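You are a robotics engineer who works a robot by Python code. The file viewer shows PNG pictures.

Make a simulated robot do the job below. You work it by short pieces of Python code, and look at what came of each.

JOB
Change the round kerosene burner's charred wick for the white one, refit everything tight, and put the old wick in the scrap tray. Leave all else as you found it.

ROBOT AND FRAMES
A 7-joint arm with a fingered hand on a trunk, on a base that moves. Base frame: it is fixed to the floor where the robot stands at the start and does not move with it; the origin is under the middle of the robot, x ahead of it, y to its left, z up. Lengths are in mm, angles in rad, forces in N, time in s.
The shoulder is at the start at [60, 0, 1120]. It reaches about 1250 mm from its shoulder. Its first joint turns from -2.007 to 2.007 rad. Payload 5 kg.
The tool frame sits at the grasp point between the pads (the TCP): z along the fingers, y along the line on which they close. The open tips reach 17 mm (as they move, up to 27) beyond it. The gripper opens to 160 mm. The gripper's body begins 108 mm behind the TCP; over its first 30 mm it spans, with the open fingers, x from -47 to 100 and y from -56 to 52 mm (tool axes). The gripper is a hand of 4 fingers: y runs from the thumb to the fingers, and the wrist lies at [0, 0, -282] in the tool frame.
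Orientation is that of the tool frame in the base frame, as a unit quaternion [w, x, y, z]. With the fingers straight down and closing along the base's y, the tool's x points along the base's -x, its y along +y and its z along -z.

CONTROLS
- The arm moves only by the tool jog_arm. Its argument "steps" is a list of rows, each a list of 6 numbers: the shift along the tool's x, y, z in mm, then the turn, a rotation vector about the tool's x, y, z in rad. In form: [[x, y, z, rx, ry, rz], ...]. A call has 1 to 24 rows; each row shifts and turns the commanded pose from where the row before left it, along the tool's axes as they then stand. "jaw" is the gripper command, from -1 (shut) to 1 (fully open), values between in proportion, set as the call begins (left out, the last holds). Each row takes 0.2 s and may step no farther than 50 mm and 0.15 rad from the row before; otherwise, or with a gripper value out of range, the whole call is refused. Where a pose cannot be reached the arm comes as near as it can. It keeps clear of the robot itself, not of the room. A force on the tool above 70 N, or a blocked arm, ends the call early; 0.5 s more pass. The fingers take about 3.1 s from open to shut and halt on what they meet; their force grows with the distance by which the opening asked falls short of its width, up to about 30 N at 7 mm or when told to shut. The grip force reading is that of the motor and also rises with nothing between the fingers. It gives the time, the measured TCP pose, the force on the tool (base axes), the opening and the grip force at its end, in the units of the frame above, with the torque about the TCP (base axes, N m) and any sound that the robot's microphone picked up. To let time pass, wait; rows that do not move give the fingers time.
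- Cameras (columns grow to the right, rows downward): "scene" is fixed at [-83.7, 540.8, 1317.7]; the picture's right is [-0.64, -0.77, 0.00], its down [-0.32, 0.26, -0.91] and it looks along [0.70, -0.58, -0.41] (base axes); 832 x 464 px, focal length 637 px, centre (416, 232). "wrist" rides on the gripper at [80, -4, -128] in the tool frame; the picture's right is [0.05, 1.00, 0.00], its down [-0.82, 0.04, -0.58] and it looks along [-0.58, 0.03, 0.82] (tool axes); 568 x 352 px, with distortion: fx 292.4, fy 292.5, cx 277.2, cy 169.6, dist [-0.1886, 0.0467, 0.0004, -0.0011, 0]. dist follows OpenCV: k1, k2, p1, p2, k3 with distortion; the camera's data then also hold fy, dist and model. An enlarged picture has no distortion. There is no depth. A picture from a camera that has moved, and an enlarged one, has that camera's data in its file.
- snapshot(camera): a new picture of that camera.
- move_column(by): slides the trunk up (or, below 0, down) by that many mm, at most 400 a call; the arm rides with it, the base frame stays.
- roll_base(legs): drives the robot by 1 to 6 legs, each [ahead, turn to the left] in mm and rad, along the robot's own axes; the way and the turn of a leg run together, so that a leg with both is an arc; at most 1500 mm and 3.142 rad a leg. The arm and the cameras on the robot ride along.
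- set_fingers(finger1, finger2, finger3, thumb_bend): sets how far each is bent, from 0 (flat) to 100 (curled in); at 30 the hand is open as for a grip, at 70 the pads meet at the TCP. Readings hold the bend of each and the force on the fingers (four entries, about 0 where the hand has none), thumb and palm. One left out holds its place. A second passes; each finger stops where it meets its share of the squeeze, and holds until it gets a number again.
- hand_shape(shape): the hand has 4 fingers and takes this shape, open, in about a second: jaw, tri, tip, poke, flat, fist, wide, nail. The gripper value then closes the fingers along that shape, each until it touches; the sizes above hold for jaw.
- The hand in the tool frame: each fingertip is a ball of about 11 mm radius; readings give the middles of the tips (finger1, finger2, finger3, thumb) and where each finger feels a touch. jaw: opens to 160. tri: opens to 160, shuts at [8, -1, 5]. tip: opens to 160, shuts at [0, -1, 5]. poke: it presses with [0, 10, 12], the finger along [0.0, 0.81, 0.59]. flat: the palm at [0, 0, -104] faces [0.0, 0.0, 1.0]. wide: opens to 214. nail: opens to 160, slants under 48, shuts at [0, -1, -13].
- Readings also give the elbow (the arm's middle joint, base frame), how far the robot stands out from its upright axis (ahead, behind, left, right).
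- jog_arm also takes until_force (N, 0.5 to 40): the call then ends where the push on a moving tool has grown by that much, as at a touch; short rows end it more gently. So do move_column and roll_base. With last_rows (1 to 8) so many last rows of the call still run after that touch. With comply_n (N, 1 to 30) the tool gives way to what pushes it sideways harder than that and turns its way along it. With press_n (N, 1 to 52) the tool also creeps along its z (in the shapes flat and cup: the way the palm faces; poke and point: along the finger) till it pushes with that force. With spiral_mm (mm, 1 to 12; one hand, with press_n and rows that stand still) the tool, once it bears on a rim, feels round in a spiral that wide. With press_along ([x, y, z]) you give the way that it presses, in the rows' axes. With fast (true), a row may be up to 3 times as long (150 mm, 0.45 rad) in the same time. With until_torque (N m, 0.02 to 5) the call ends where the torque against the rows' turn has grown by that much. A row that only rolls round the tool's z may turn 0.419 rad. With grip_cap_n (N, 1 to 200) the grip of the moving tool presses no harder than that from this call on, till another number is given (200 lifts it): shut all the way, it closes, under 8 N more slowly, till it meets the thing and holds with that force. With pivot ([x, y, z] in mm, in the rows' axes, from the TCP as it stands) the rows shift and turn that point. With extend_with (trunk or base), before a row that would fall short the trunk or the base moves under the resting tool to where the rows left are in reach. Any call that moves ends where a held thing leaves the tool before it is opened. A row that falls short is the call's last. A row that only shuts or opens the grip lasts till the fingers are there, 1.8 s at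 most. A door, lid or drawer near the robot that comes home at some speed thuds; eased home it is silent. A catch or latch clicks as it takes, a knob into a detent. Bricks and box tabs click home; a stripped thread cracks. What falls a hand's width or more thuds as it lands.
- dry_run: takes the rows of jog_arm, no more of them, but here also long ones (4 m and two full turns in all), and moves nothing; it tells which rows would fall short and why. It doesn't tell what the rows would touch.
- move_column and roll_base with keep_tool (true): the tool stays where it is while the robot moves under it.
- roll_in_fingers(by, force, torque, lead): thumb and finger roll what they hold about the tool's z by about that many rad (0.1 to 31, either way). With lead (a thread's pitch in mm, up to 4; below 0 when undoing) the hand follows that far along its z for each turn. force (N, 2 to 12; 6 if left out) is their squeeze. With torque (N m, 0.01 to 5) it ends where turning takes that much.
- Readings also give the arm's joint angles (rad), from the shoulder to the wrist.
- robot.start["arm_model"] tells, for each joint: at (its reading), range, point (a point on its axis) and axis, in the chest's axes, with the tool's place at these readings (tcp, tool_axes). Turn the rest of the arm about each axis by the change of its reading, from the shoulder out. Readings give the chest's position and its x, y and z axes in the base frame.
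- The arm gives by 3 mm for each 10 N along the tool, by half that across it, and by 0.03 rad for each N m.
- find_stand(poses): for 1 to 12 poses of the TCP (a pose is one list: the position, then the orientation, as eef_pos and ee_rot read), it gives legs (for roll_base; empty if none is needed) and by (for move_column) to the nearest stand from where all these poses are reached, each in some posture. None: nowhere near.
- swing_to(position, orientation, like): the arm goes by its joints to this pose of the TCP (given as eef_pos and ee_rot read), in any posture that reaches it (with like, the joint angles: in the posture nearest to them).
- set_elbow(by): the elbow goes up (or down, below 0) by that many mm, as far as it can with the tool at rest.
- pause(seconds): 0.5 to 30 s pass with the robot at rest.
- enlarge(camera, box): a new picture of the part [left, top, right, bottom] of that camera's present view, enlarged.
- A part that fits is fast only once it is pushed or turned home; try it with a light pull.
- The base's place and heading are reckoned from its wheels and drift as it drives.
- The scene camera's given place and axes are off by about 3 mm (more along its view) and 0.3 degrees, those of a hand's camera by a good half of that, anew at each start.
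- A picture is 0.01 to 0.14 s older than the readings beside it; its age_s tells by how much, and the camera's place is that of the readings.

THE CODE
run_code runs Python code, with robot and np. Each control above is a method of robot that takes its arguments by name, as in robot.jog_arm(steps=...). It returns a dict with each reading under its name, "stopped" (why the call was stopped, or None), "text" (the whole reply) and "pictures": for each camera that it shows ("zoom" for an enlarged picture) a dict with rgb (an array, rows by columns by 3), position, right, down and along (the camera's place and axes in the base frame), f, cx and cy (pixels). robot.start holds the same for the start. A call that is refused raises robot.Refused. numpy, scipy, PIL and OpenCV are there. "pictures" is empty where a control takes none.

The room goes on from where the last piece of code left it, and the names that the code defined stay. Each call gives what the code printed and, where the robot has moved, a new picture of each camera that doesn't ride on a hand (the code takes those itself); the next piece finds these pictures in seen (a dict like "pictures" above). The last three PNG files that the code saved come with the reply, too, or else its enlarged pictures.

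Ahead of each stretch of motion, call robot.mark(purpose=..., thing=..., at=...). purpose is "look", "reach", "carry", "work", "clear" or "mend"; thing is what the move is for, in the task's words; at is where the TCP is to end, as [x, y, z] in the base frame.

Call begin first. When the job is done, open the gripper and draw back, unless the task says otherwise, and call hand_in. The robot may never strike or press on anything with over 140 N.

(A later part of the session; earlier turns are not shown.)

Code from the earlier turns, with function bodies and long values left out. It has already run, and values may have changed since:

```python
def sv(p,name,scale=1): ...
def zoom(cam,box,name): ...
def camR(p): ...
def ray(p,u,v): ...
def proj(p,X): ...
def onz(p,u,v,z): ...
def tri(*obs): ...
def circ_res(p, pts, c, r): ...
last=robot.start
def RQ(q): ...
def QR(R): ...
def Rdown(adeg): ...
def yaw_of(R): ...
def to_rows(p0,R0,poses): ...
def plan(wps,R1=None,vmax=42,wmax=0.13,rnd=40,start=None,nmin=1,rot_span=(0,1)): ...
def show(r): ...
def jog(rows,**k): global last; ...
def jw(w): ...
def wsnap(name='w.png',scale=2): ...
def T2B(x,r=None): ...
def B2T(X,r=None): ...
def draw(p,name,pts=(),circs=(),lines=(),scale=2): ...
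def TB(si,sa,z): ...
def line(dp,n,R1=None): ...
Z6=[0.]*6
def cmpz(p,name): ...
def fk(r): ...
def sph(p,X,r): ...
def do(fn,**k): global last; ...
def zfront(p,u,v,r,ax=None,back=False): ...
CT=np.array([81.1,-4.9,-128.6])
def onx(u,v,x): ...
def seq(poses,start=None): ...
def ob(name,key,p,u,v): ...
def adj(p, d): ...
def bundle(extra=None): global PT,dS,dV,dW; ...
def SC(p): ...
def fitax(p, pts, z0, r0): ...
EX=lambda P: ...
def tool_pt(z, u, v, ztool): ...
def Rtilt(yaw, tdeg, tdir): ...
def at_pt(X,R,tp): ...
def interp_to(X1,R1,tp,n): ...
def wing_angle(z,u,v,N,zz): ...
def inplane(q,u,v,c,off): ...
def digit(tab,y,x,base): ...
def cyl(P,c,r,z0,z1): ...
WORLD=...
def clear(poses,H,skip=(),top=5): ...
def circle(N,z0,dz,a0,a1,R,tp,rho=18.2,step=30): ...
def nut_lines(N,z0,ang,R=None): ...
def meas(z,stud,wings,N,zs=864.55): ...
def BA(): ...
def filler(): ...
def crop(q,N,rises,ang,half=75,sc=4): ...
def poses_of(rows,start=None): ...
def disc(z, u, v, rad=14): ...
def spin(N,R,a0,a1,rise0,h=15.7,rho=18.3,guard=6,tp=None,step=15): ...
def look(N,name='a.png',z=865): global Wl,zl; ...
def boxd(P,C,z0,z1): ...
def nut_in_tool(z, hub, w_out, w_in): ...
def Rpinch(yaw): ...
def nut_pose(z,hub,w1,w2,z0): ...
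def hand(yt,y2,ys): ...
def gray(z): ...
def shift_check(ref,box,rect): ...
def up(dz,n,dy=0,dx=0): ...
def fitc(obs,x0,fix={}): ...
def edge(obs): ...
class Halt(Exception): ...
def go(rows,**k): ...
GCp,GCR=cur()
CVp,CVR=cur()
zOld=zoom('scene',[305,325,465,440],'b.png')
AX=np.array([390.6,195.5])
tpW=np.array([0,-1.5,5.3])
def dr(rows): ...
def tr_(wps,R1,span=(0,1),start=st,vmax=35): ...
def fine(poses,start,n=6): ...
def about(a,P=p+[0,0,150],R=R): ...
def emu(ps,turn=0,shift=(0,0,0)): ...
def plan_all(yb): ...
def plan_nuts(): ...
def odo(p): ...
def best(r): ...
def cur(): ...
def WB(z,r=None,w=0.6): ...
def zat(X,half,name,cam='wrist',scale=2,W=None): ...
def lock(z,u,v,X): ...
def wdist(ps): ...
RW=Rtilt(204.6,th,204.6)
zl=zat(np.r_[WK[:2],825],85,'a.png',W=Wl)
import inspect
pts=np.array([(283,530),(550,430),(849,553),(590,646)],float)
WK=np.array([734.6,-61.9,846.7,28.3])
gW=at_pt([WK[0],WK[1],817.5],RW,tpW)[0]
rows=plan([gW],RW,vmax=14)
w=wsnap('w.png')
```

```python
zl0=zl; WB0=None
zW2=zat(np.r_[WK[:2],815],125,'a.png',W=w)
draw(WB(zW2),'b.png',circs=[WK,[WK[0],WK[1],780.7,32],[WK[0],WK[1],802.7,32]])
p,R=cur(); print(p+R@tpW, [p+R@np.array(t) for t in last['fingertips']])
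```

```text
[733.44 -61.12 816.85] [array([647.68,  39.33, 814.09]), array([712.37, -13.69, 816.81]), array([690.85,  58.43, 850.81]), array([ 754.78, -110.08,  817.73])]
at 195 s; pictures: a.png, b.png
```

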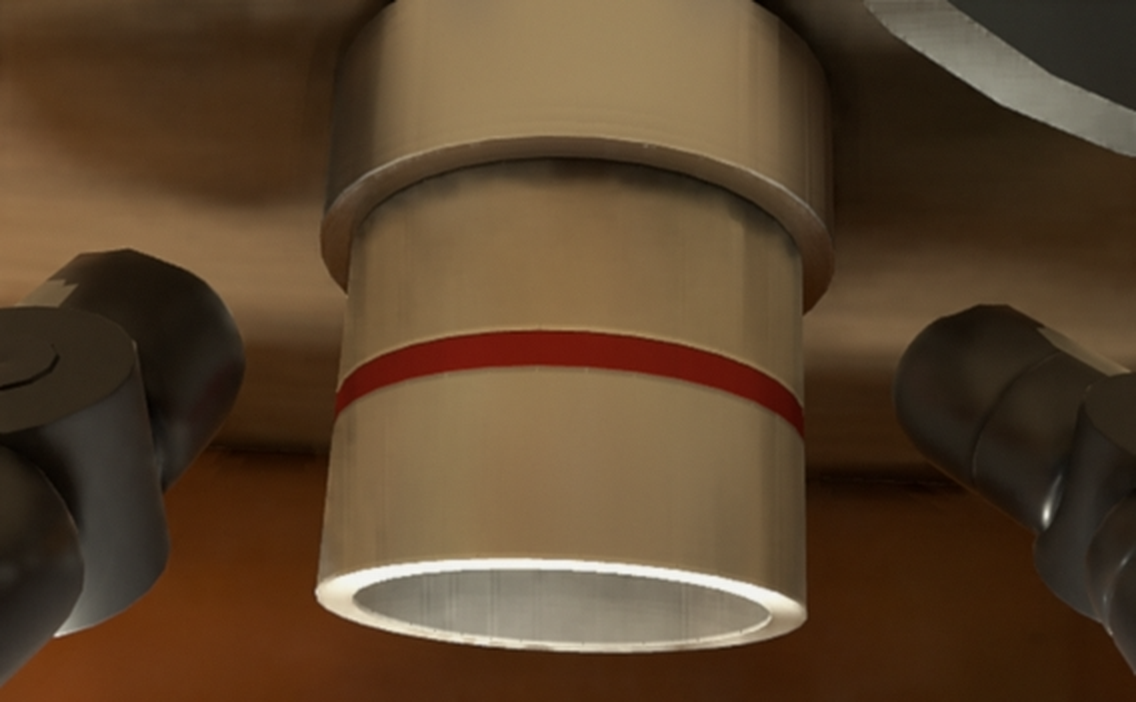

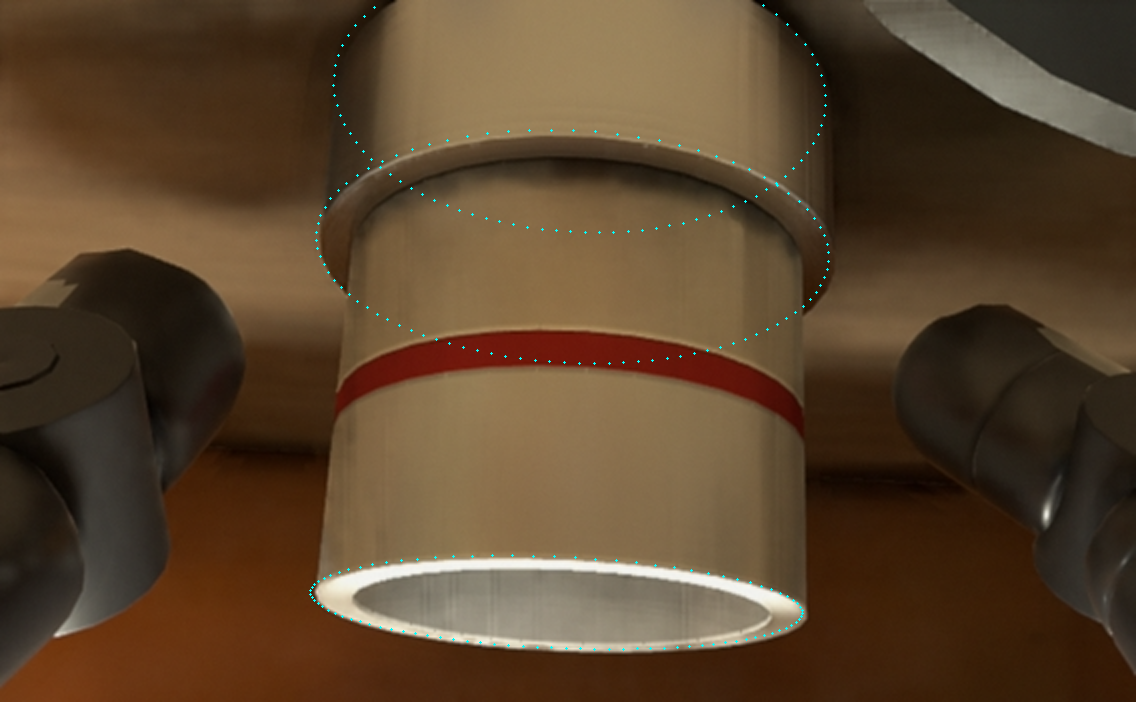

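```python
u_in3=np.r_[0.909,0.417,0]
jog(line(u_in3*1.2+[0,0,0.3],1),jaw=-1,grip_cap_n=14)
```

```text
t 195.4 pos [730.6 -65.2 821.9] yaw 204.6 z [0.5604, 0.2535, -0.7885] F [-0.1, 0.2, 0.5] M [-0.03, 0.02, 0.05] w 70.7 gf 0.0 stop None
   ff [0.0, 0.0, 0.0, 0.1, 0.1, 0.0] tips [[29.8, 125.6, -15.0], [0.3, 45.3, 6.0], [-30.0, 124.8, -14.9], [-0.1, -49.7, 3.7]] q [0.236, 0.963, 0.604, 1.587, -0.286, 0.171, -2.068]
at 196 s; pictures: scene
```

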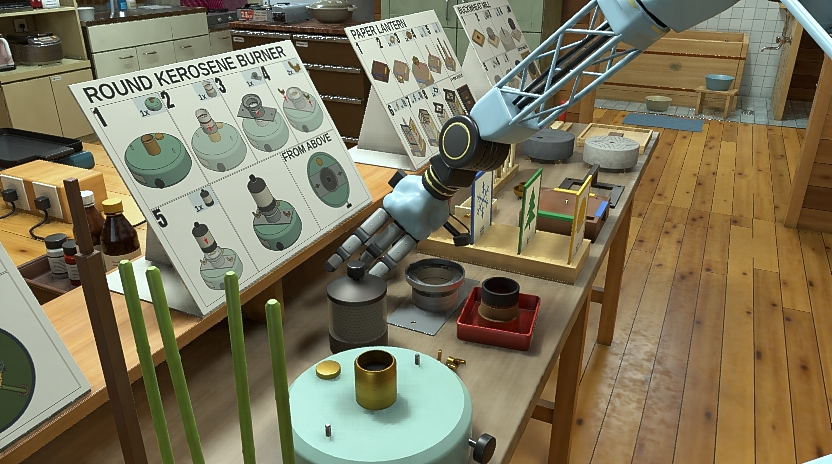

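```python
jog([Z6]*2)
if min(last['finger forces'][1],last['finger forces'][4])<8: jog([Z6]*3)
w=wsnap('w.png')
```

```text
t 197.5 pos [731.1 -65.6 822.3] yaw 204.6 z [0.5604, 0.2535, -0.7885] F [-0.1, -1.5, 0.0] M [-0.03, 0.03, 0.0] w 51.3 gf 13.7 stop None
   ff [0.0, 12.0, 0.0, 0.1, 12.0, 0.0] tips [[29.6, 98.8, 4.0], [-0.2, 34.9, 6.3], [-30.4, 100.1, 2.8], [0.2, -38.5, 4.5]] q [0.239, 0.962, 0.606, 1.588, -0.286, 0.171, -2.068]
   >> ['mean force: [-0.03, 0.02, 0.01]', 'touch: [-, [-1.4, 26.8, 5.0], -, [0.4, -29.0, 3.1]]']
at 198 s; pictures: scene, w.png
```

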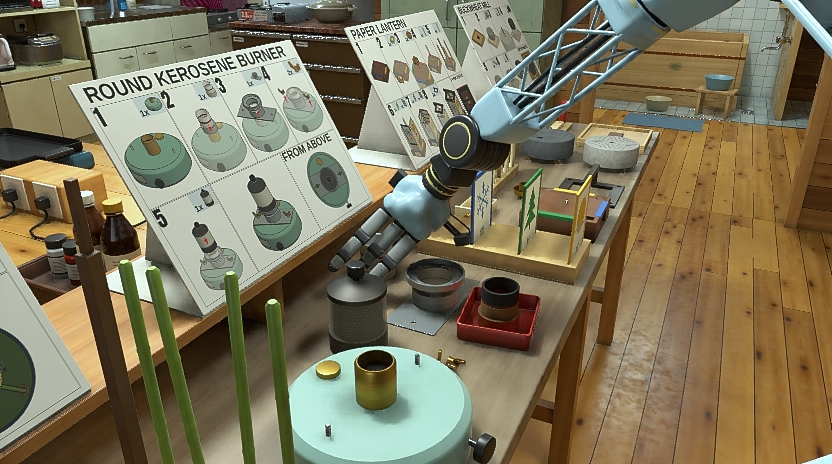

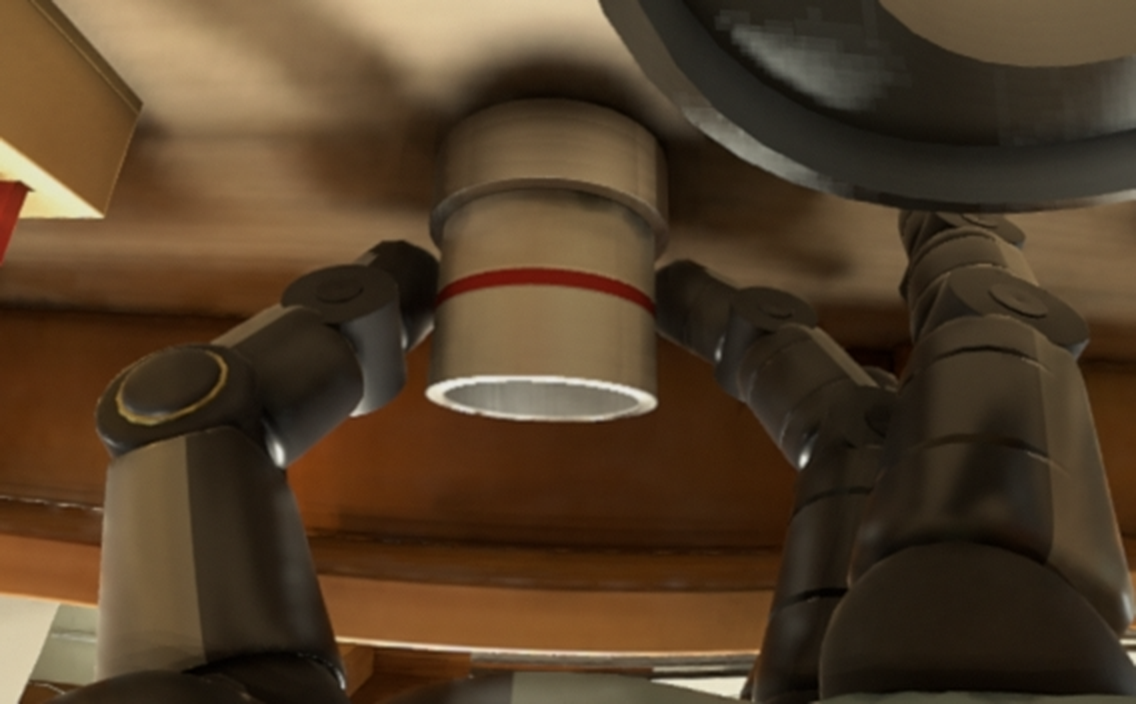

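```python
p,R=cur(); gW1=p.copy(); RW1=R.copy()
WKb=np.r_[WK[0]-0.2,WK[1]+0.4,780.6]
wb_t=R.T@(WKb-p); wu_t=R.T@np.array([0,0,1.]); print(wb_t,wu_t, p+R@tpW)
def wick_pts():
    e1=np.cross(wu_t,[0,1,0]); e1/=np.linalg.norm(e1); e2=np.cross(wu_t,e1); out=[]
    for h,r in [(0,32),(22,32),(44,28.3),(66,28.3)]:
        for a in np.linspace(0,2*np.pi,16,endpoint=False): out.append([*(wb_t+wu_t*h+r*(np.cos(a)*e1+np.sin(a)*e2)),0])
    return np.array(out)
Hh=hand(-38.5,35,100); Hh['wickheld']=wick_pts()
print(AX, list(WORLD))
RF=Rtilt(204.6,38,204.6)
RF=RW1
pre=at_pt([AX[0],AX[1],898+14],RF,wb_t)[0]; print(pre)
wps=[p+[0,0,8],p-u_in3*45+[0,0,42],p-u_in3*65+[0,0,190],pre+[25,-25,22],pre]
rows=plan(wps,RF,vmax=36,rnd=35)
ps=poses_of(rows); print(len(rows))
dense=[]
q0=(p,R)
for q in ps:
    for t in (0.25,0.5,0.75,1): dense.append((q0[0]*(1-t)+q[0]*t,q[1]))
    q0=q
print(clear(dense[4:],Hh,skip=('newwick','table'),top=8))
print(np.array([q[0] for q in ps]).round(0))
print(dr(rows[:24]))
```

```text
[23.31 -1.17 34.98] [-0.62 -0.   -0.79] [734.58 -61.65 818.34]
[390.6 195.5] ['wick', 'tank', 'filler', 'chimney', 'sticks', 'shelf', 'sheet', 'table', 'robot', 'tray', 'cards', 'newwick', 'cover', 'oldwick']
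[387.19 195.37 953.91]
19
[(('f3', 'shelf'), 10.8), (('wickheld', 'cover'), 11.7), (('wickheld', 'wick'), 15.7), (('f1', 'cover'), 16.5), (('wickheld', 'shelf'), 18.5), (('f3', 'sheet'), 21.4), (('wickheld', 'sheet'), 26.1), (('f2', 'cover'), 36.3)]
[[ 726.  -64.  834.]
 [ 707.  -73.  851.]
 [ 690.  -80.  880.]
 [ 684.  -83.  914.]
 [ 680.  -85.  949.]
 [ 675.  -87.  983.]
 [ 658.  -75. 1008.]
 [ 633.  -50. 1007.]
 [ 609.  -26. 1004.]
 [ 584.   -1. 1000.]
 [ 560.   23.  997.]
 [ 535.   48.  993.]
 [ 510.   72.  990.]
 [ 486.   97.  986.]
 [ 461.  122.  983.]
 [ 437.  146.  979.]
 [ 412.  170.  973.]
 [ 395.  187.  961.]
 [ 387.  195.  954.]]
every row is in reach
at 198 s; pictures: scene
```

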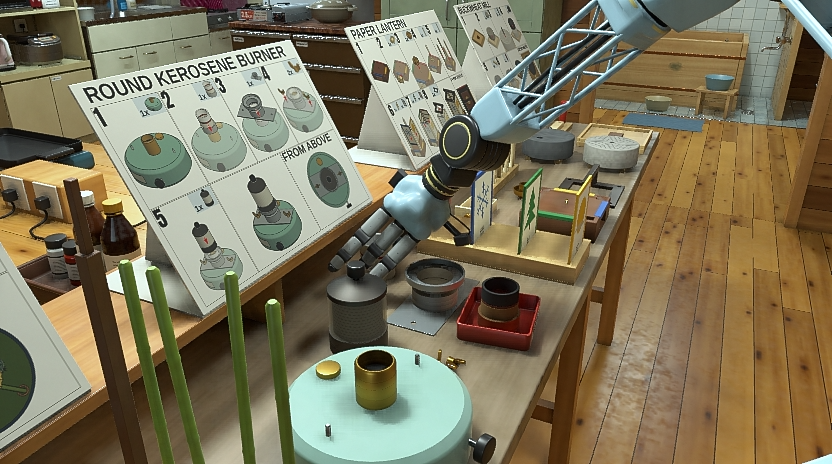

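```python
def densify(ps,q0=None):
    q0=q0 or cur(); d=[]
    for q in ps:
        for t in (0.25,0.5,0.75,1): d.append((q0[0]*(1-t)+q[0]*t,q[1]))
        q0=q
    return d
best_=None
for s1,z1 in [(45,42),(40,42),(38,40),(36,40)]:
    wps=[p+[0,0,7]-u_in3*2,p-u_in3*s1+[0,0,z1],p-u_in3*66+[0,0,185],pre+[25,-25,22],pre]
    rows=plan(wps,RF,vmax=34,rnd=30); c=clear(densify(poses_of(rows))[3:],Hh,skip=('newwick','table'),top=5); print(s1,z1,len(rows),c)
    if s1==40: rowsW=rows
robot.mark(purpose='carry',thing='white wick',at=pre.round(1).tolist())
go(rowsW)
w=wsnap('w.png'); print(cur()[0]-pre)
```

```text
45 42 20 [(('wickheld', 'cover'), 6.3), (('f3', 'shelf'), 10.6), (('f1', 'cover'), 14.9), (('wickheld', 'wick'), 15.7), (('wickheld', 'shelf'), 19.5)]
40 42 20 [(('wickheld', 'cover'), 6.6), (('f3', 'shelf'), 10.1), (('f1', 'cover'), 15.3), (('wickheld', 'wick'), 15.7), (('wickheld', 'shelf'), 16.4)]
38 40 20 [(('wickheld', 'cover'), 6.6), (('f3', 'shelf'), 10.1), (('f1', 'cover'), 15.3), (('wickheld', 'wick'), 15.7), (('wickheld', 'shelf'), 15.8)]
36 40 20 [(('wickheld', 'cover'), 6.7), (('f3', 'shelf'), 9.9), (('wickheld', 'shelf'), 14.5), (('f1', 'cover'), 15.5), (('wickheld', 'wick'), 15.7)]
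t 202.0 pos [387.9 191.2 956.1] yaw 204.6 z [0.559, 0.2577, -0.7881] F [-0.5, 0.2, -0.7] M [0.01, 0.02, 0.01] w 51.1 gf 13.9 stop None
   ff [0.0, 12.0, 0.0, 0.1, 12.0, 0.1] tips [[29.6, 98.8, 4.0], [-0.2, 34.9, 6.3], [-30.4, 100.1, 2.8], [0.2, -38.5, 4.5]] q [-0.164, 0.223, 0.529, 2.445, 0.194, -0.161, -1.904]
   >> ['touch: [-, [-0.9, 27.4, 6.1], -, [1.5, -29.8, 2.9]]']
[ 0.61 -1.26  2.11]
at 202 s; pictures: scene, w.png
```

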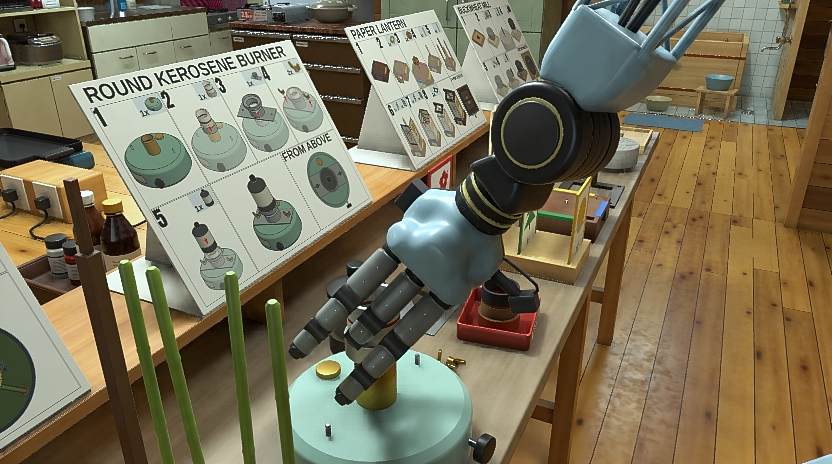

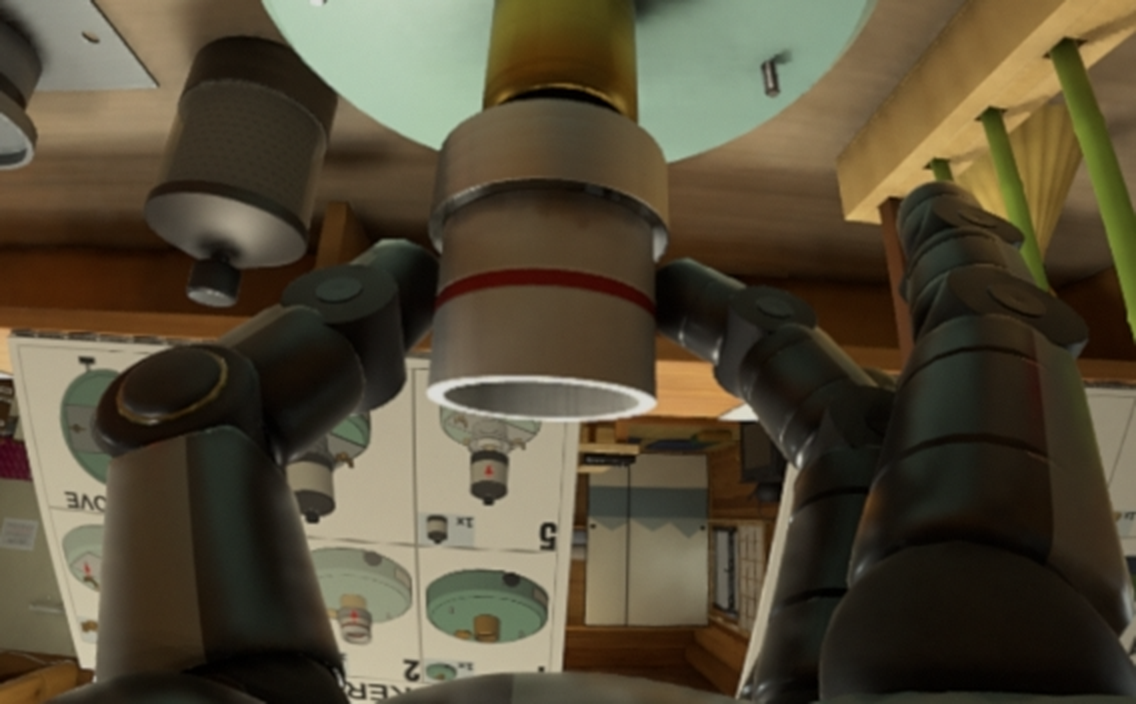

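```python
r=robot.snapshot(camera='wrist'); print([k for k in r]); 
if 'eef_pos' in r: last=r
w=r['pictures']['wrist']
p,R=cur(); print(p-pre, p+R@wb_t, R@wu_t)
zF=zoom('wrist',[190,0,370,112],'a.png'); 
wbw=p+R@wb_t
draw(WB(zF),'b.png',circs=[[*AX,898,24.3],[*AX,850,24.3],[wbw[0],wbw[1],wbw[2],32],[wbw[0],wbw[1],wbw[2]+22,32]])
zFs=zoom('scene',[305,325,465,440],'c.png')
```

```text
['stopped', 'text', 'taken', 'pictures']
[ 0.61 -1.26  2.11] [391.17 194.4  914.1 ] [ 0. -0.  1.]
at 202 s; pictures: a.png, b.png, c.png
```

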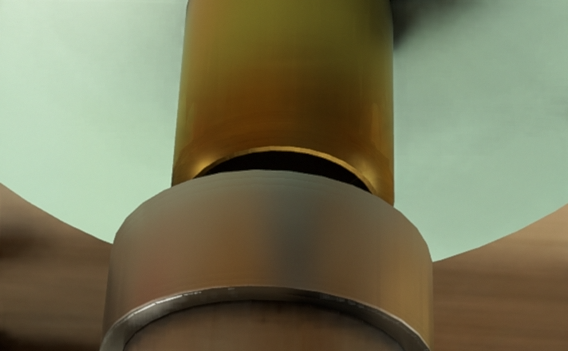

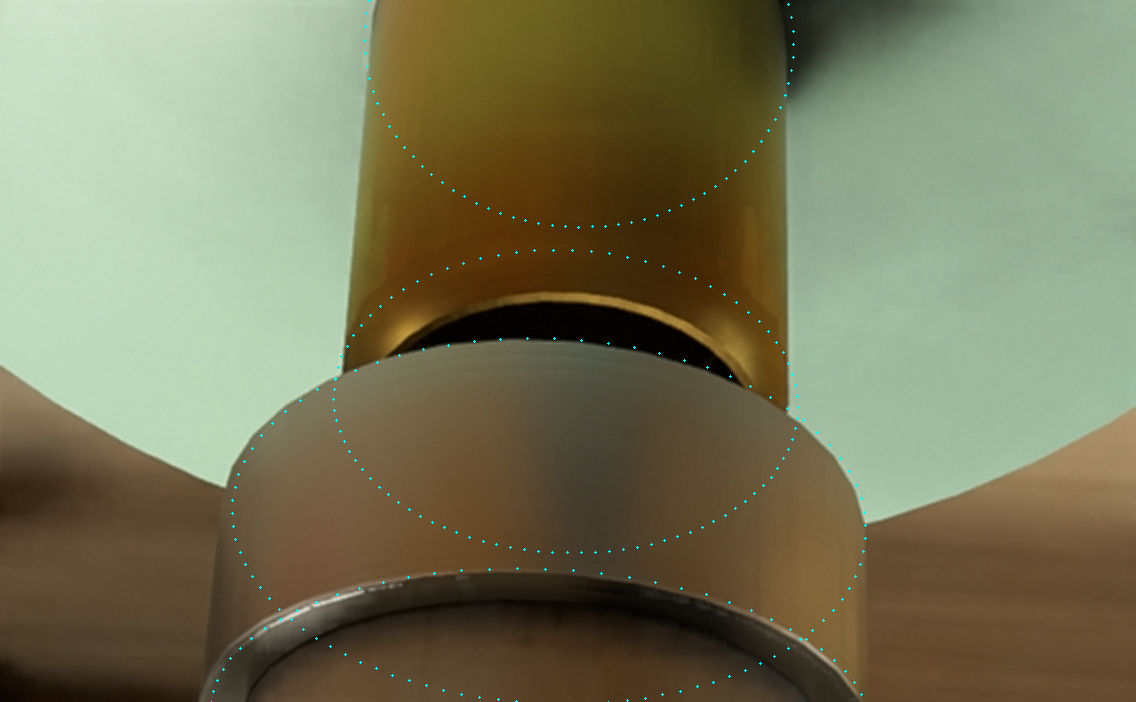

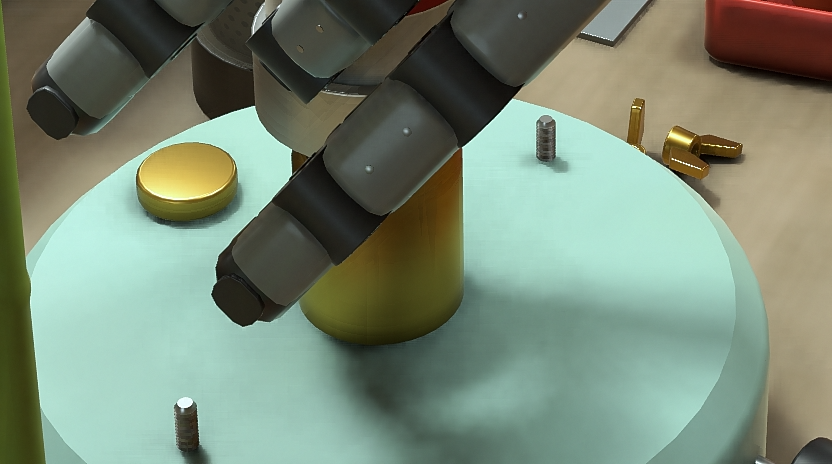

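```python
q=WB(zF)
tb=np.array([(388,352),(440,317),(555,292),(660,311),(742,366)],float)/2
print(fitc([(q,tb)],[*AX,898,20],{2:898}))
for rr in (19.5,20,20.5,21): print(rr,fitc([(q,tb)],[*AX,898,rr],{2:898,3:rr}))
sl=np.array([(229,475),(252,438),(342,374),(440,347),(530,339),(640,352),(788,411),(835,457),(862,505)],float)/2
print(fitc([(q,sl)],[*wbw,32],{3:32})); print(fitc([(q,sl)],[*wbw,32],{2:wbw[2]}))
print(np.array(zF['position']),np.array(w['position']), last['eef_pos'], np.array(last['eef_pos'])+RQ(last['ee_rot'])@CT)
# tube base in the scene picture
tbs=np.array([(301,305),(320,330),(375,345),(430,332),(462,298)],float)
print(fitc([(SC(zFs),tbs)],[*AX,850,23.6],{2:850}))
```

```text
(array([393.16, 196.54, 898.  ,  21.61]), array([ 0.2, -0.3,  0.3, -0.1, -0. ]))
19.5 (array([390.74, 195.31, 898.  ,  19.5 ]), array([ 3.3, -0.7, -2. , -1.3,  3.3]))
20 (array([391.32, 195.6 , 898.  ,  20.  ]), array([ 2.4, -0.6, -1.4, -1. ,  2.4]))
20.5 (array([391.89, 195.9 , 898.  ,  20.5 ]), array([ 1.6, -0.5, -0.9, -0.7,  1.6]))
21 (array([392.47, 196.19, 898.  ,  21.  ]), array([ 0.9, -0.5, -0.3, -0.4,  0.8]))
(array([389.49, 193.08, 916.04,  32.  ]), array([ 0.1, -0.2,  0.2, -0.2,  0.4, -0.3,  0.4, -0.6,  0.2]))
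(array([392.21, 194.39, 914.1 ,  32.68]), array([ 0.1, -0.2,  0.2, -0.2,  0.4, -0.3,  0.4, -0.6,  0.2]))
[ 260.6  128.2 1006.7] [ 260.6  128.2 1006.7] [387.9, 191.2, 956.1] [ 259.96  126.96 1007.52]
(array([391.84, 196.85, 850.  ,  22.99]), array([-0.3,  0.5,  0.1, -0.5,  0.2]))
at 202 s; pictures: none, as the robot has not moved
```

```python
p,R=cur()
tgt=p+np.array([0.0,1.7,0]); 
robot.mark(purpose='carry',thing='white wick',at=(tgt+[0,0,-64]).round(1).tolist())
ps=[(tgt+[0,0,-dz],R) for dz in (5,10,15,20,25,30,35,40,45,50,55,58,61,63,65,67)]
jog(seq(ps),until_force=5)
p,R=cur(); print('wick bottom',p+R@wb_t)
w=wsnap('w.png')
```

```text
t 206.0 pos [386.9 194.5 891.4] yaw 204.6 z [0.5599, 0.2553, -0.7882] F [-0.3, -0.1, 2.0] M [-0.01, -0.01, -0.01] w 51.1 gf 14.0 stop stopped in row 16: the force on the tool changed by as much as was asked; the commanded pose now lies on the row's line, as far along as the tool got
   ff [0.0, 12.8, 0.1, 0.0, 13.1, 0.0] tips [[29.6, 98.8, 4.0], [-0.2, 34.9, 6.3], [-30.4, 100.1, 2.8], [0.2, -38.5, 4.5]] q [-0.248, 0.377, 0.454, 2.47, 0.199, -0.337, -1.939]
   >> ['touch: [-, [-0.9, 27.3, 6.2], -, [1.1, -29.5, 3.4]]', "stopped in row 16: the force on the tool changed by as much as was asked; the commanded pose now lies on the row's line, as far along as the tool got"]
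wick bottom [389.84 196.72 849.18]
at 206 s; pictures: scene, w.png
```

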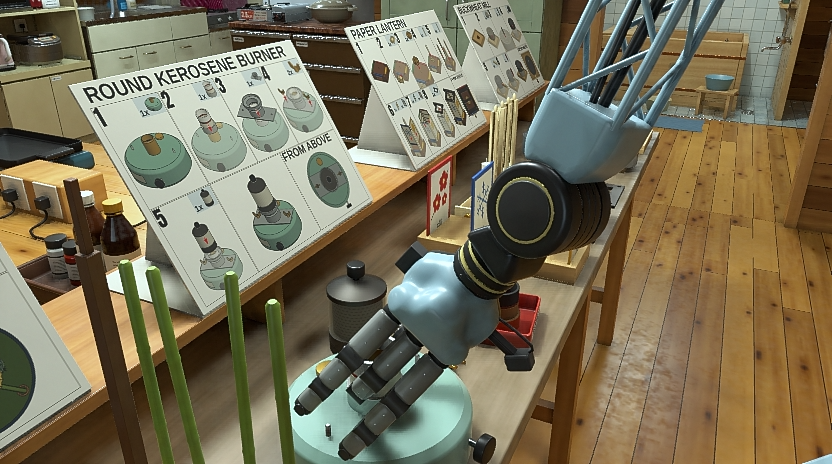

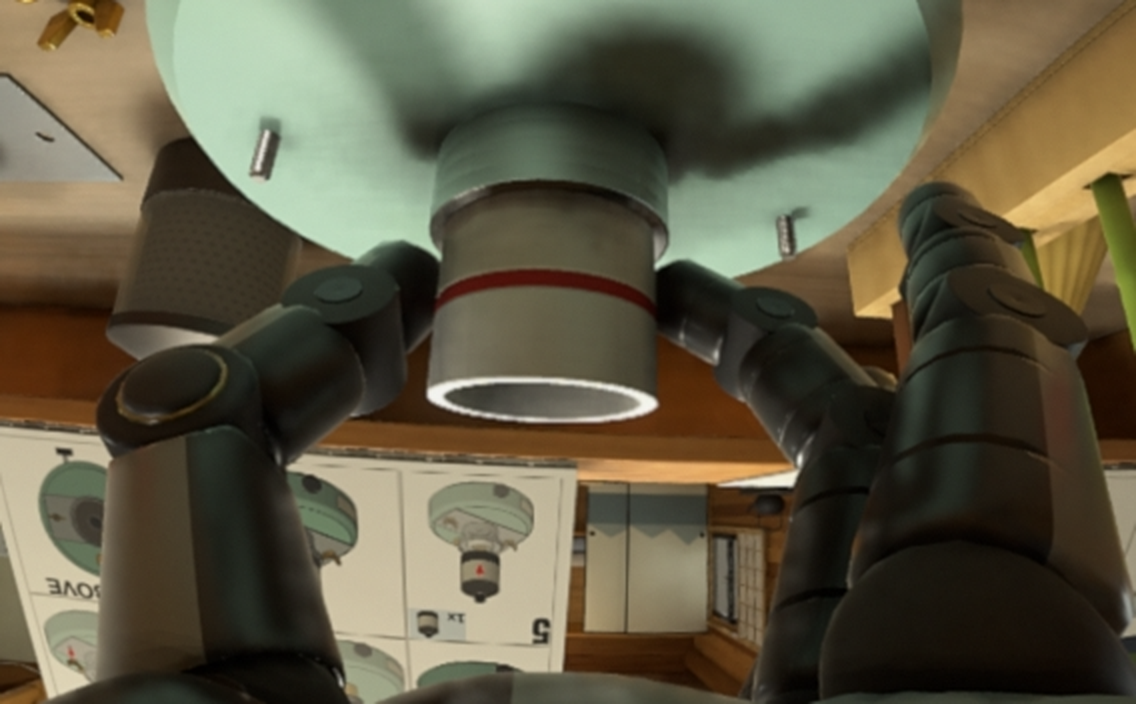

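```python
p,R=cur()
robot.mark(purpose='work',thing='white wick',at=(p+[0,0,-1.5]).round(1).tolist())
jog(line([0,0,-3.5],5),until_force=8)
p,R=cur(); print('wick bottom',p+R@wb_t)
w=wsnap('w.png')
zF2=zoom('wrist',[170,30,380,160],'a.png'); sv(zF2,'a.png',2)
```

```text
t 207.3 pos [386.1 193.4 890. ] yaw 204.7 z [0.5614, 0.2564, -0.7868] F [-0.8, 0.8, 8.2] M [-0.03, -0.03, 0.02] w 51.0 gf 13.7 stop None
   ff [0.0, 13.8, 0.0, 0.0, 13.5, 0.0] tips [[29.6, 98.8, 4.0], [-0.2, 34.9, 6.3], [-30.4, 100.1, 2.8], [0.2, -38.5, 4.5]] q [-0.248, 0.38, 0.454, 2.471, 0.195, -0.344, -1.939]
   >> ['touch: [-, [-1.6, 28.2, 5.8], -, [0.7, -28.8, 2.8]]']
wick bottom [389.83 196.5  848.52]
at 207 s; pictures: scene, w.png, a.png
```

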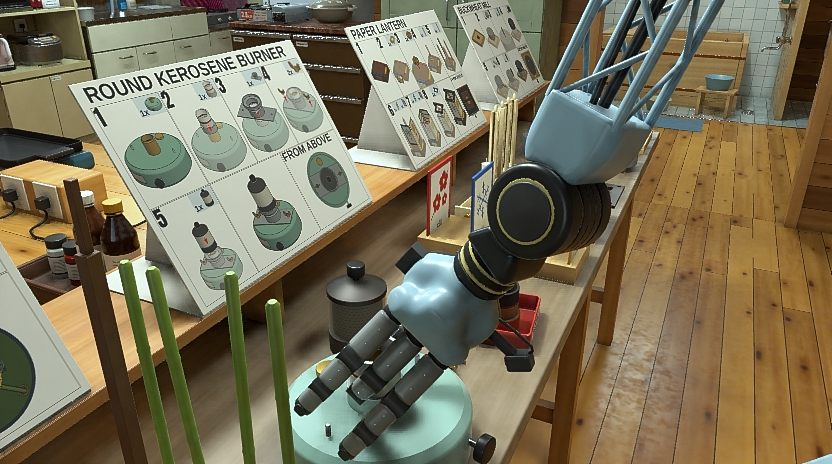

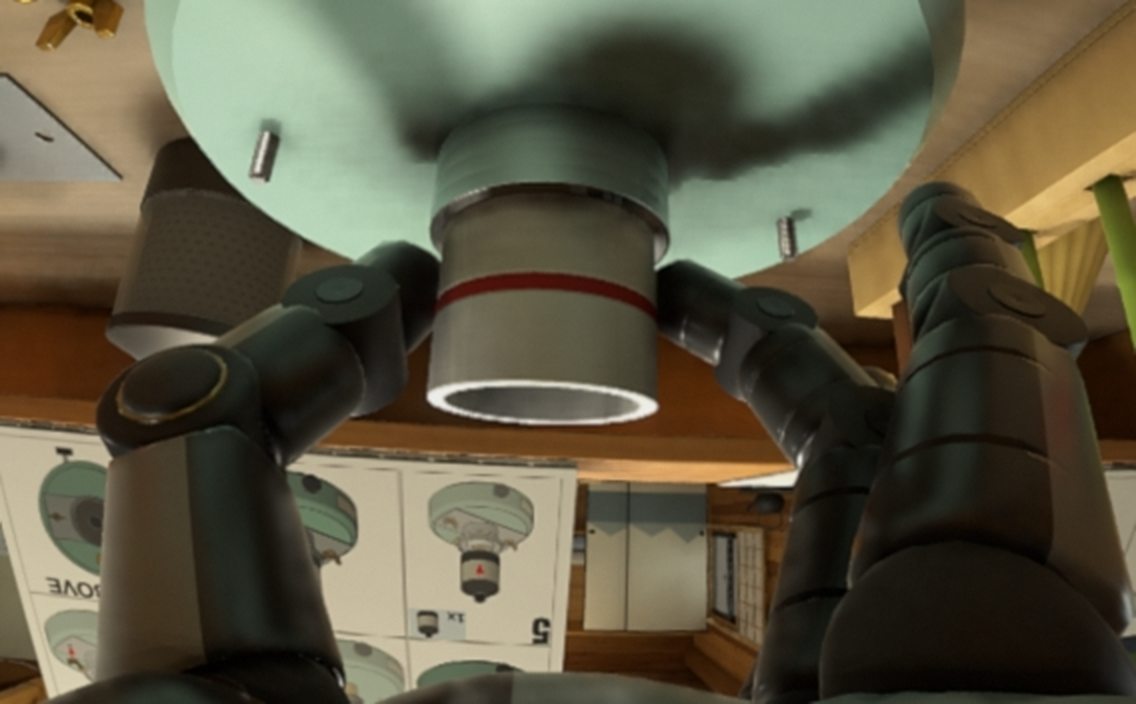

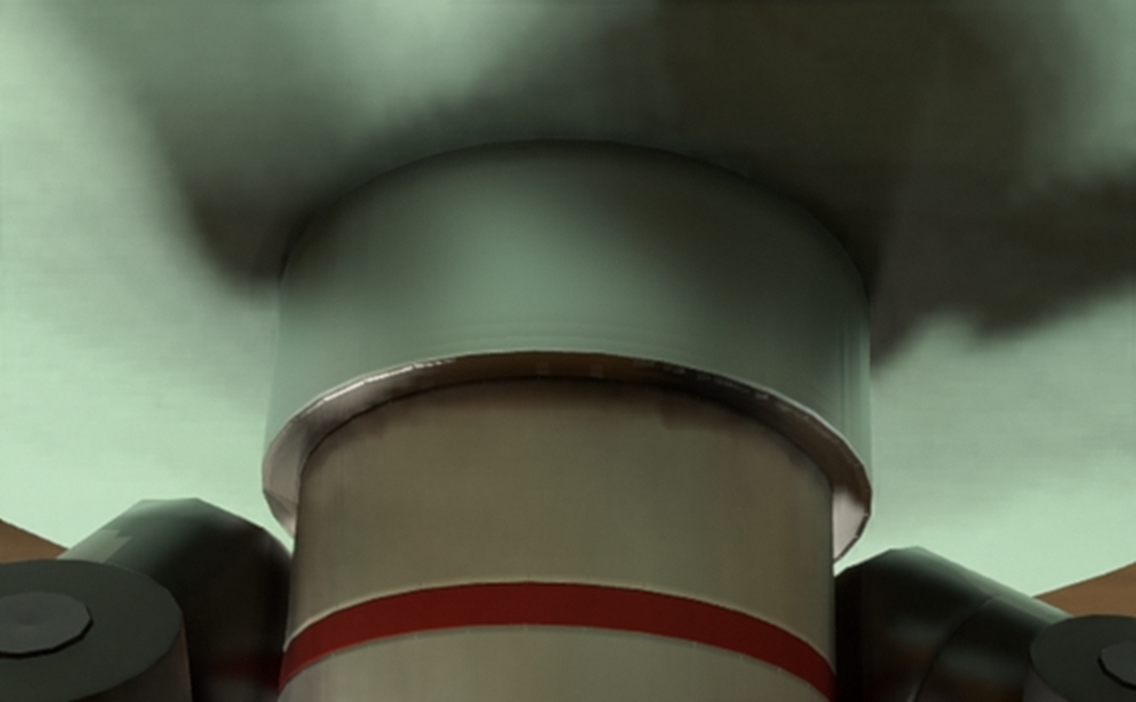

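```python
print(CVp,CVR,GCp,GCR)
p,R=cur()
WORLD['newwick']=lambda P: np.minimum(cyl(P,AX,28.3,850,916),cyl(P,AX,32,850,872))
preC=np.array(CVp)+[0,0,75]
wps=[p-R[:,2]*30+[0,0,25],p+[10,-20,105],np.array([500,50,1000.]),preC+[-15,20,40],preC]
rows=plan(wps,CVR,vmax=42,rnd=40,rot_span=(0.12,1))
print(len(rows),clear(densify(poses_of(rows)),hand(-57,52,125),top=6)); print(dr(rows[:24]))
```

```text
[595.98 -74.04 835.45] [[-0.91 -0.41  0.  ]
 [-0.41  0.91 -0.  ]
 [-0.   -0.   -1.  ]] [389.95 196.09 904.35] [[-0.97 -0.23  0.  ]
 [-0.23  0.97  0.01]
 [-0.    0.01 -1.  ]]
13 [(('f2', 'newwick'), 14.8), (('thumb', 'newwick'), 15.0), (('f2', 'wick'), 19.2), (('thumb', 'wick'), 19.3), (('f3', 'chimney'), 21.0), (('f2', 'tank'), 26.7)]
every row is in reach
at 207 s; pictures: scene
```

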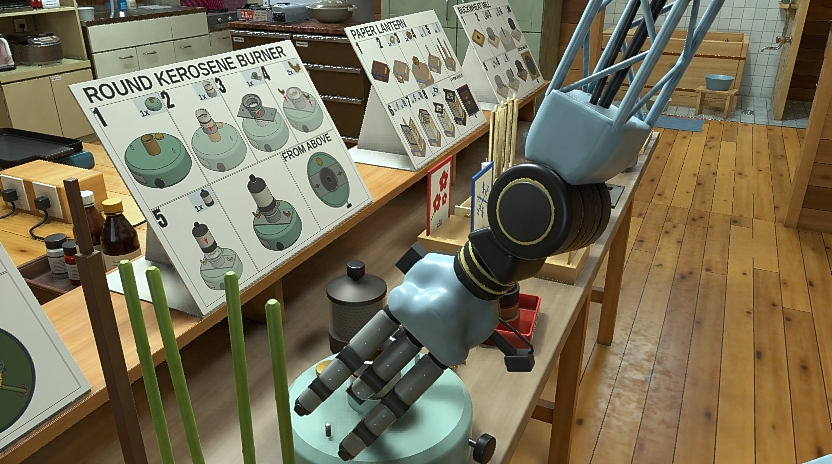

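```python
robot.mark(purpose='clear',thing='white wick',at=(p+[10,-20,105]).round(1).tolist())
jog([Z6],jaw=jw(84))
p,R=cur()
wps=[p+[0,0,55]-R[:,2]*8,p+[10,-20,115],np.array([500,50,1005.]),preC+[-15,20,40],preC]
rows=plan(wps,CVR,vmax=42,rnd=40,rot_span=(0.14,1))
print(len(rows),clear(densify(poses_of(rows)),hand(-57,52,125),top=4))
assert last['grip_width']>75
robot.mark(purpose='reach',thing='burner cover',at=np.array(CVp).round(1).tolist())
go(rows)
do('hand_shape',shape='jaw')
w=wsnap('w.png')
zNew=zoom('scene',[305,325,465,440],'a.png'); sv(zOld,'b.png')
```

```text
t 210.0 pos [386.  193.5 890.4] yaw 204.6 z [0.559, 0.2577, -0.7881] F [-0.3, -0.7, -0.5] M [-0.03, -0.01, 0.0] w 83.6 gf 0.0 stop None
   ff [0.0, 0.1, 0.0, 0.0, 0.1, 0.0] tips [[30.4, 124.0, -13.4], [-0.3, 52.0, 5.6], [-29.9, 117.4, -9.1], [-0.8, -54.2, 3.7]] q [-0.248, 0.379, 0.454, 2.47, 0.195, -0.337, -1.937]
   >> ['mean force: [-0.19, -0.15, 0.53]']
13 [(('thumb', 'newwick'), 14.5), (('f2', 'newwick'), 14.9), (('thumb', 'wick'), 18.8), (('f2', 'wick'), 19.6)]
t 213.1 pos [595.7 -77.6 905.7] yaw 204.2 z [0.0031, 0.0047, -1.0] F [-0.1, -0.3, -0.3] M [-0.04, -0.04, 0.03] w 83.7 gf 0.1 stop None
   ff [0.0, 0.0, 0.0, 0.0, 0.0, 0.0] tips [[29.4, 124.7, -15.7], [-0.3, 52.0, 5.6], [-28.9, 119.2, -10.0], [-0.8, -54.2, 3.7]] q [-0.075, 0.717, 0.257, 1.52, -0.206, 0.93, -1.95]
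t 214.0 pos [595.1 -77.3 907.2] yaw 204.2 z [0.0054, 0.0032, -1.0] F [0.1, -1.0, 0.5] M [0.01, -0.01, 0.0] w 159.7 gf 0.1 stop None
   ff [0.1, 0.0, 0.0, 0.1, 0.0, 0.1] tips [[29.3, 91.0, 6.3], [0.3, 90.1, 7.3], [-29.9, 94.0, 5.6], [0.1, -90.9, 4.9]] q [-0.075, 0.716, 0.255, 1.522, -0.206, 0.927, -1.95]
at 214 s; pictures: scene, w.png, a.png, b.png
```

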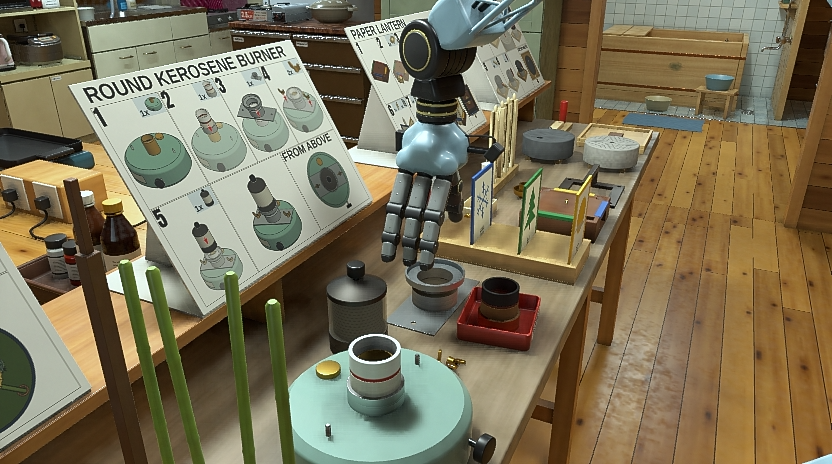

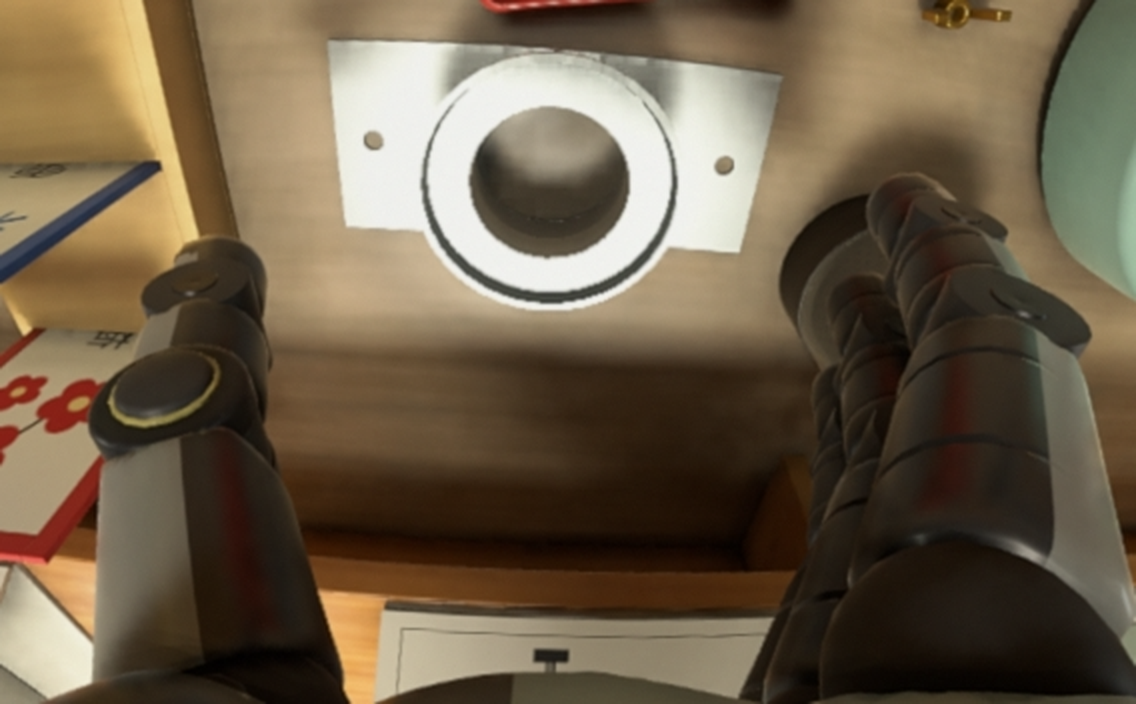

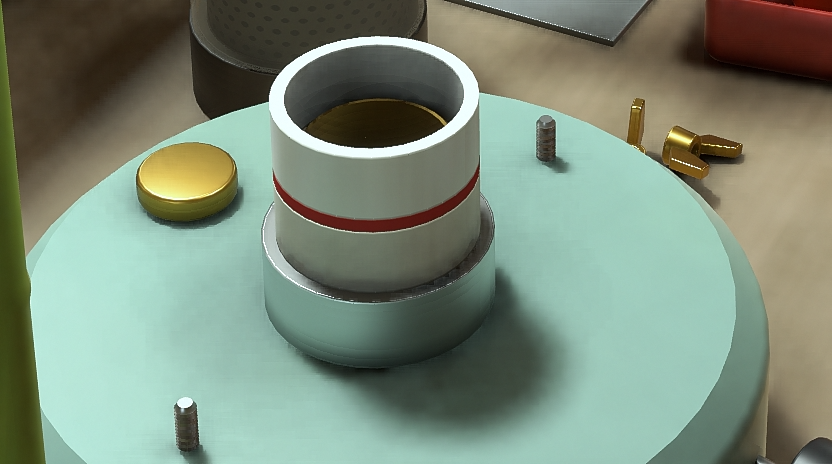

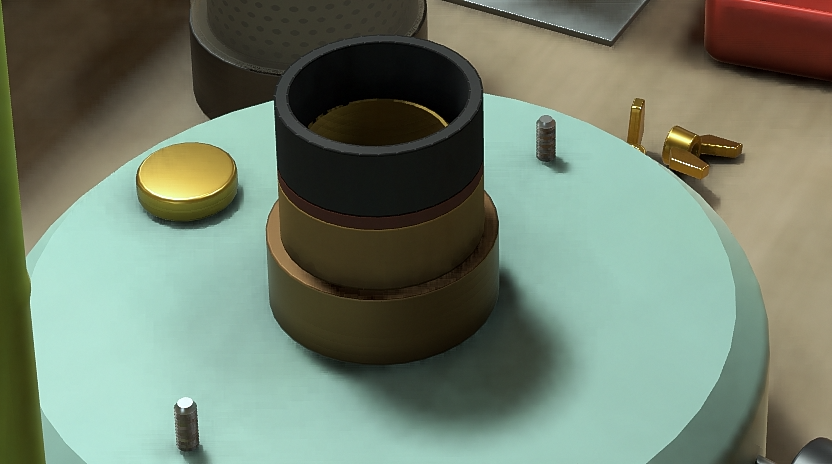

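```python
zC=zat([596,-74,790],125,'a.png',W=w)
q=WB(w); h1=onz(q,724/2,165/2,784.1); h2=onz(q,373/2,141/2,784.1); print(h1,h2,(h1+h2)/2,np.linalg.norm(h1-h2),np.degrees(np.arctan2(*(h1-h2)[1::-1])))
c=(h1+h2)/2
draw(WB(zC),'b.png',circs=[[c[0],c[1],836.6,49],[c[0],c[1],836.6,46],[*h1,4.5],[*h2,4.5]])
```

```text
[563.49  -5.33 784.1 ] [ 625.67 -147.53  784.1 ] [594.58 -76.43 784.1 ] 155.20509921035702 113.61583645394632
at 214 s; pictures: a.png, b.png
```

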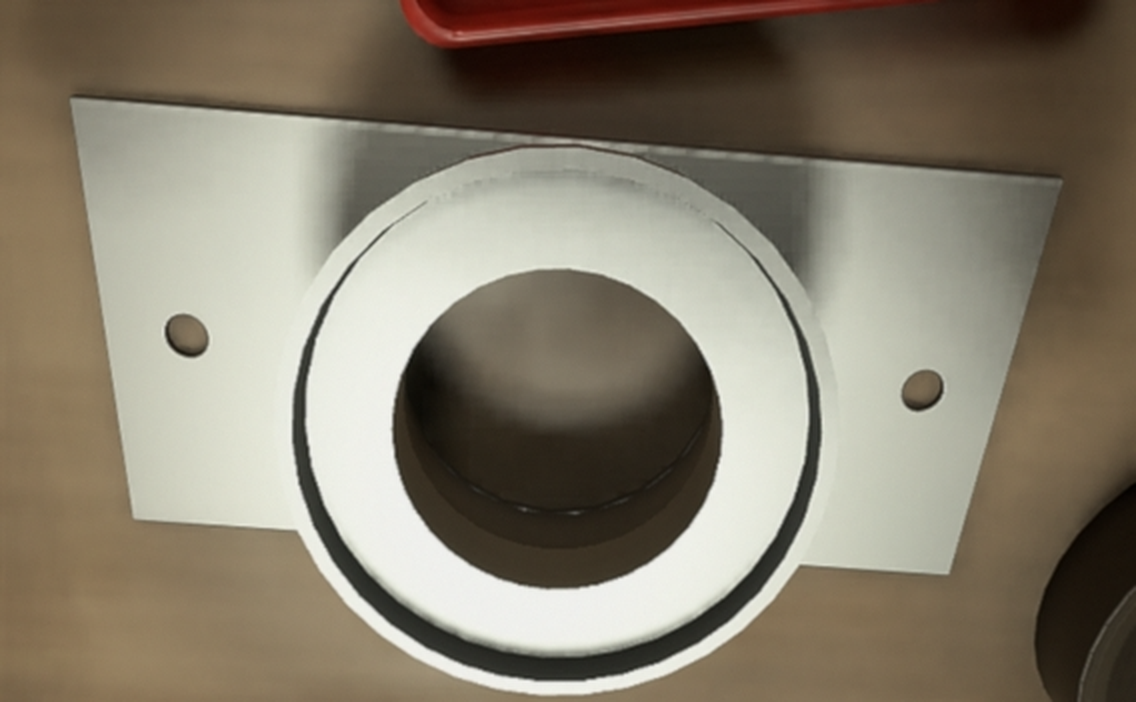

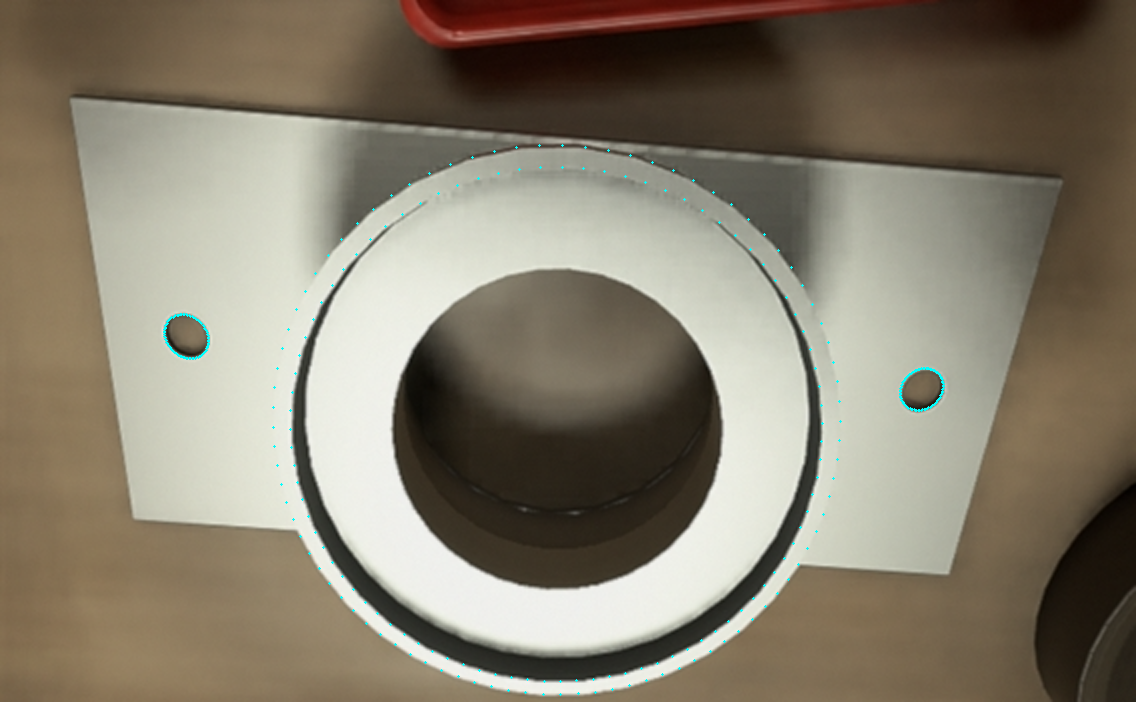

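```python
RC2=Rdown(203.7); gC=np.r_[c[0],c[1],835.2]+RC2[:,1]*0.8
robot.mark(purpose='reach',thing='burner cover',at=gC.round(1).tolist())
rows=plan([gC],RC2,vmax=14,nmin=6)
jog(rows,jaw=jw(122),until_force=8)
print(cur()[0]-gC)
w=wsnap('w.png')
```

```text
t 217.2 pos [594.4 -81.1 836. ] yaw 203.4 z [-0.0016, -0.0024, -1.0] F [-0.2, 1.0, 0.2] M [0.03, -0.01, 0.02] w 122.2 gf 0.1 stop None
   ff [0.0, 0.1, 0.0, 0.1, 0.0, 0.1] tips [[29.7, 70.6, 4.9], [-0.5, 72.4, 7.6], [-29.5, 70.8, 7.3], [-0.1, -73.3, 5.1]] q [-0.086, 0.798, 0.236, 1.541, -0.232, 0.833, -1.918]
[ 0.13 -1.05  0.7 ]
at 217 s; pictures: scene, w.png
```

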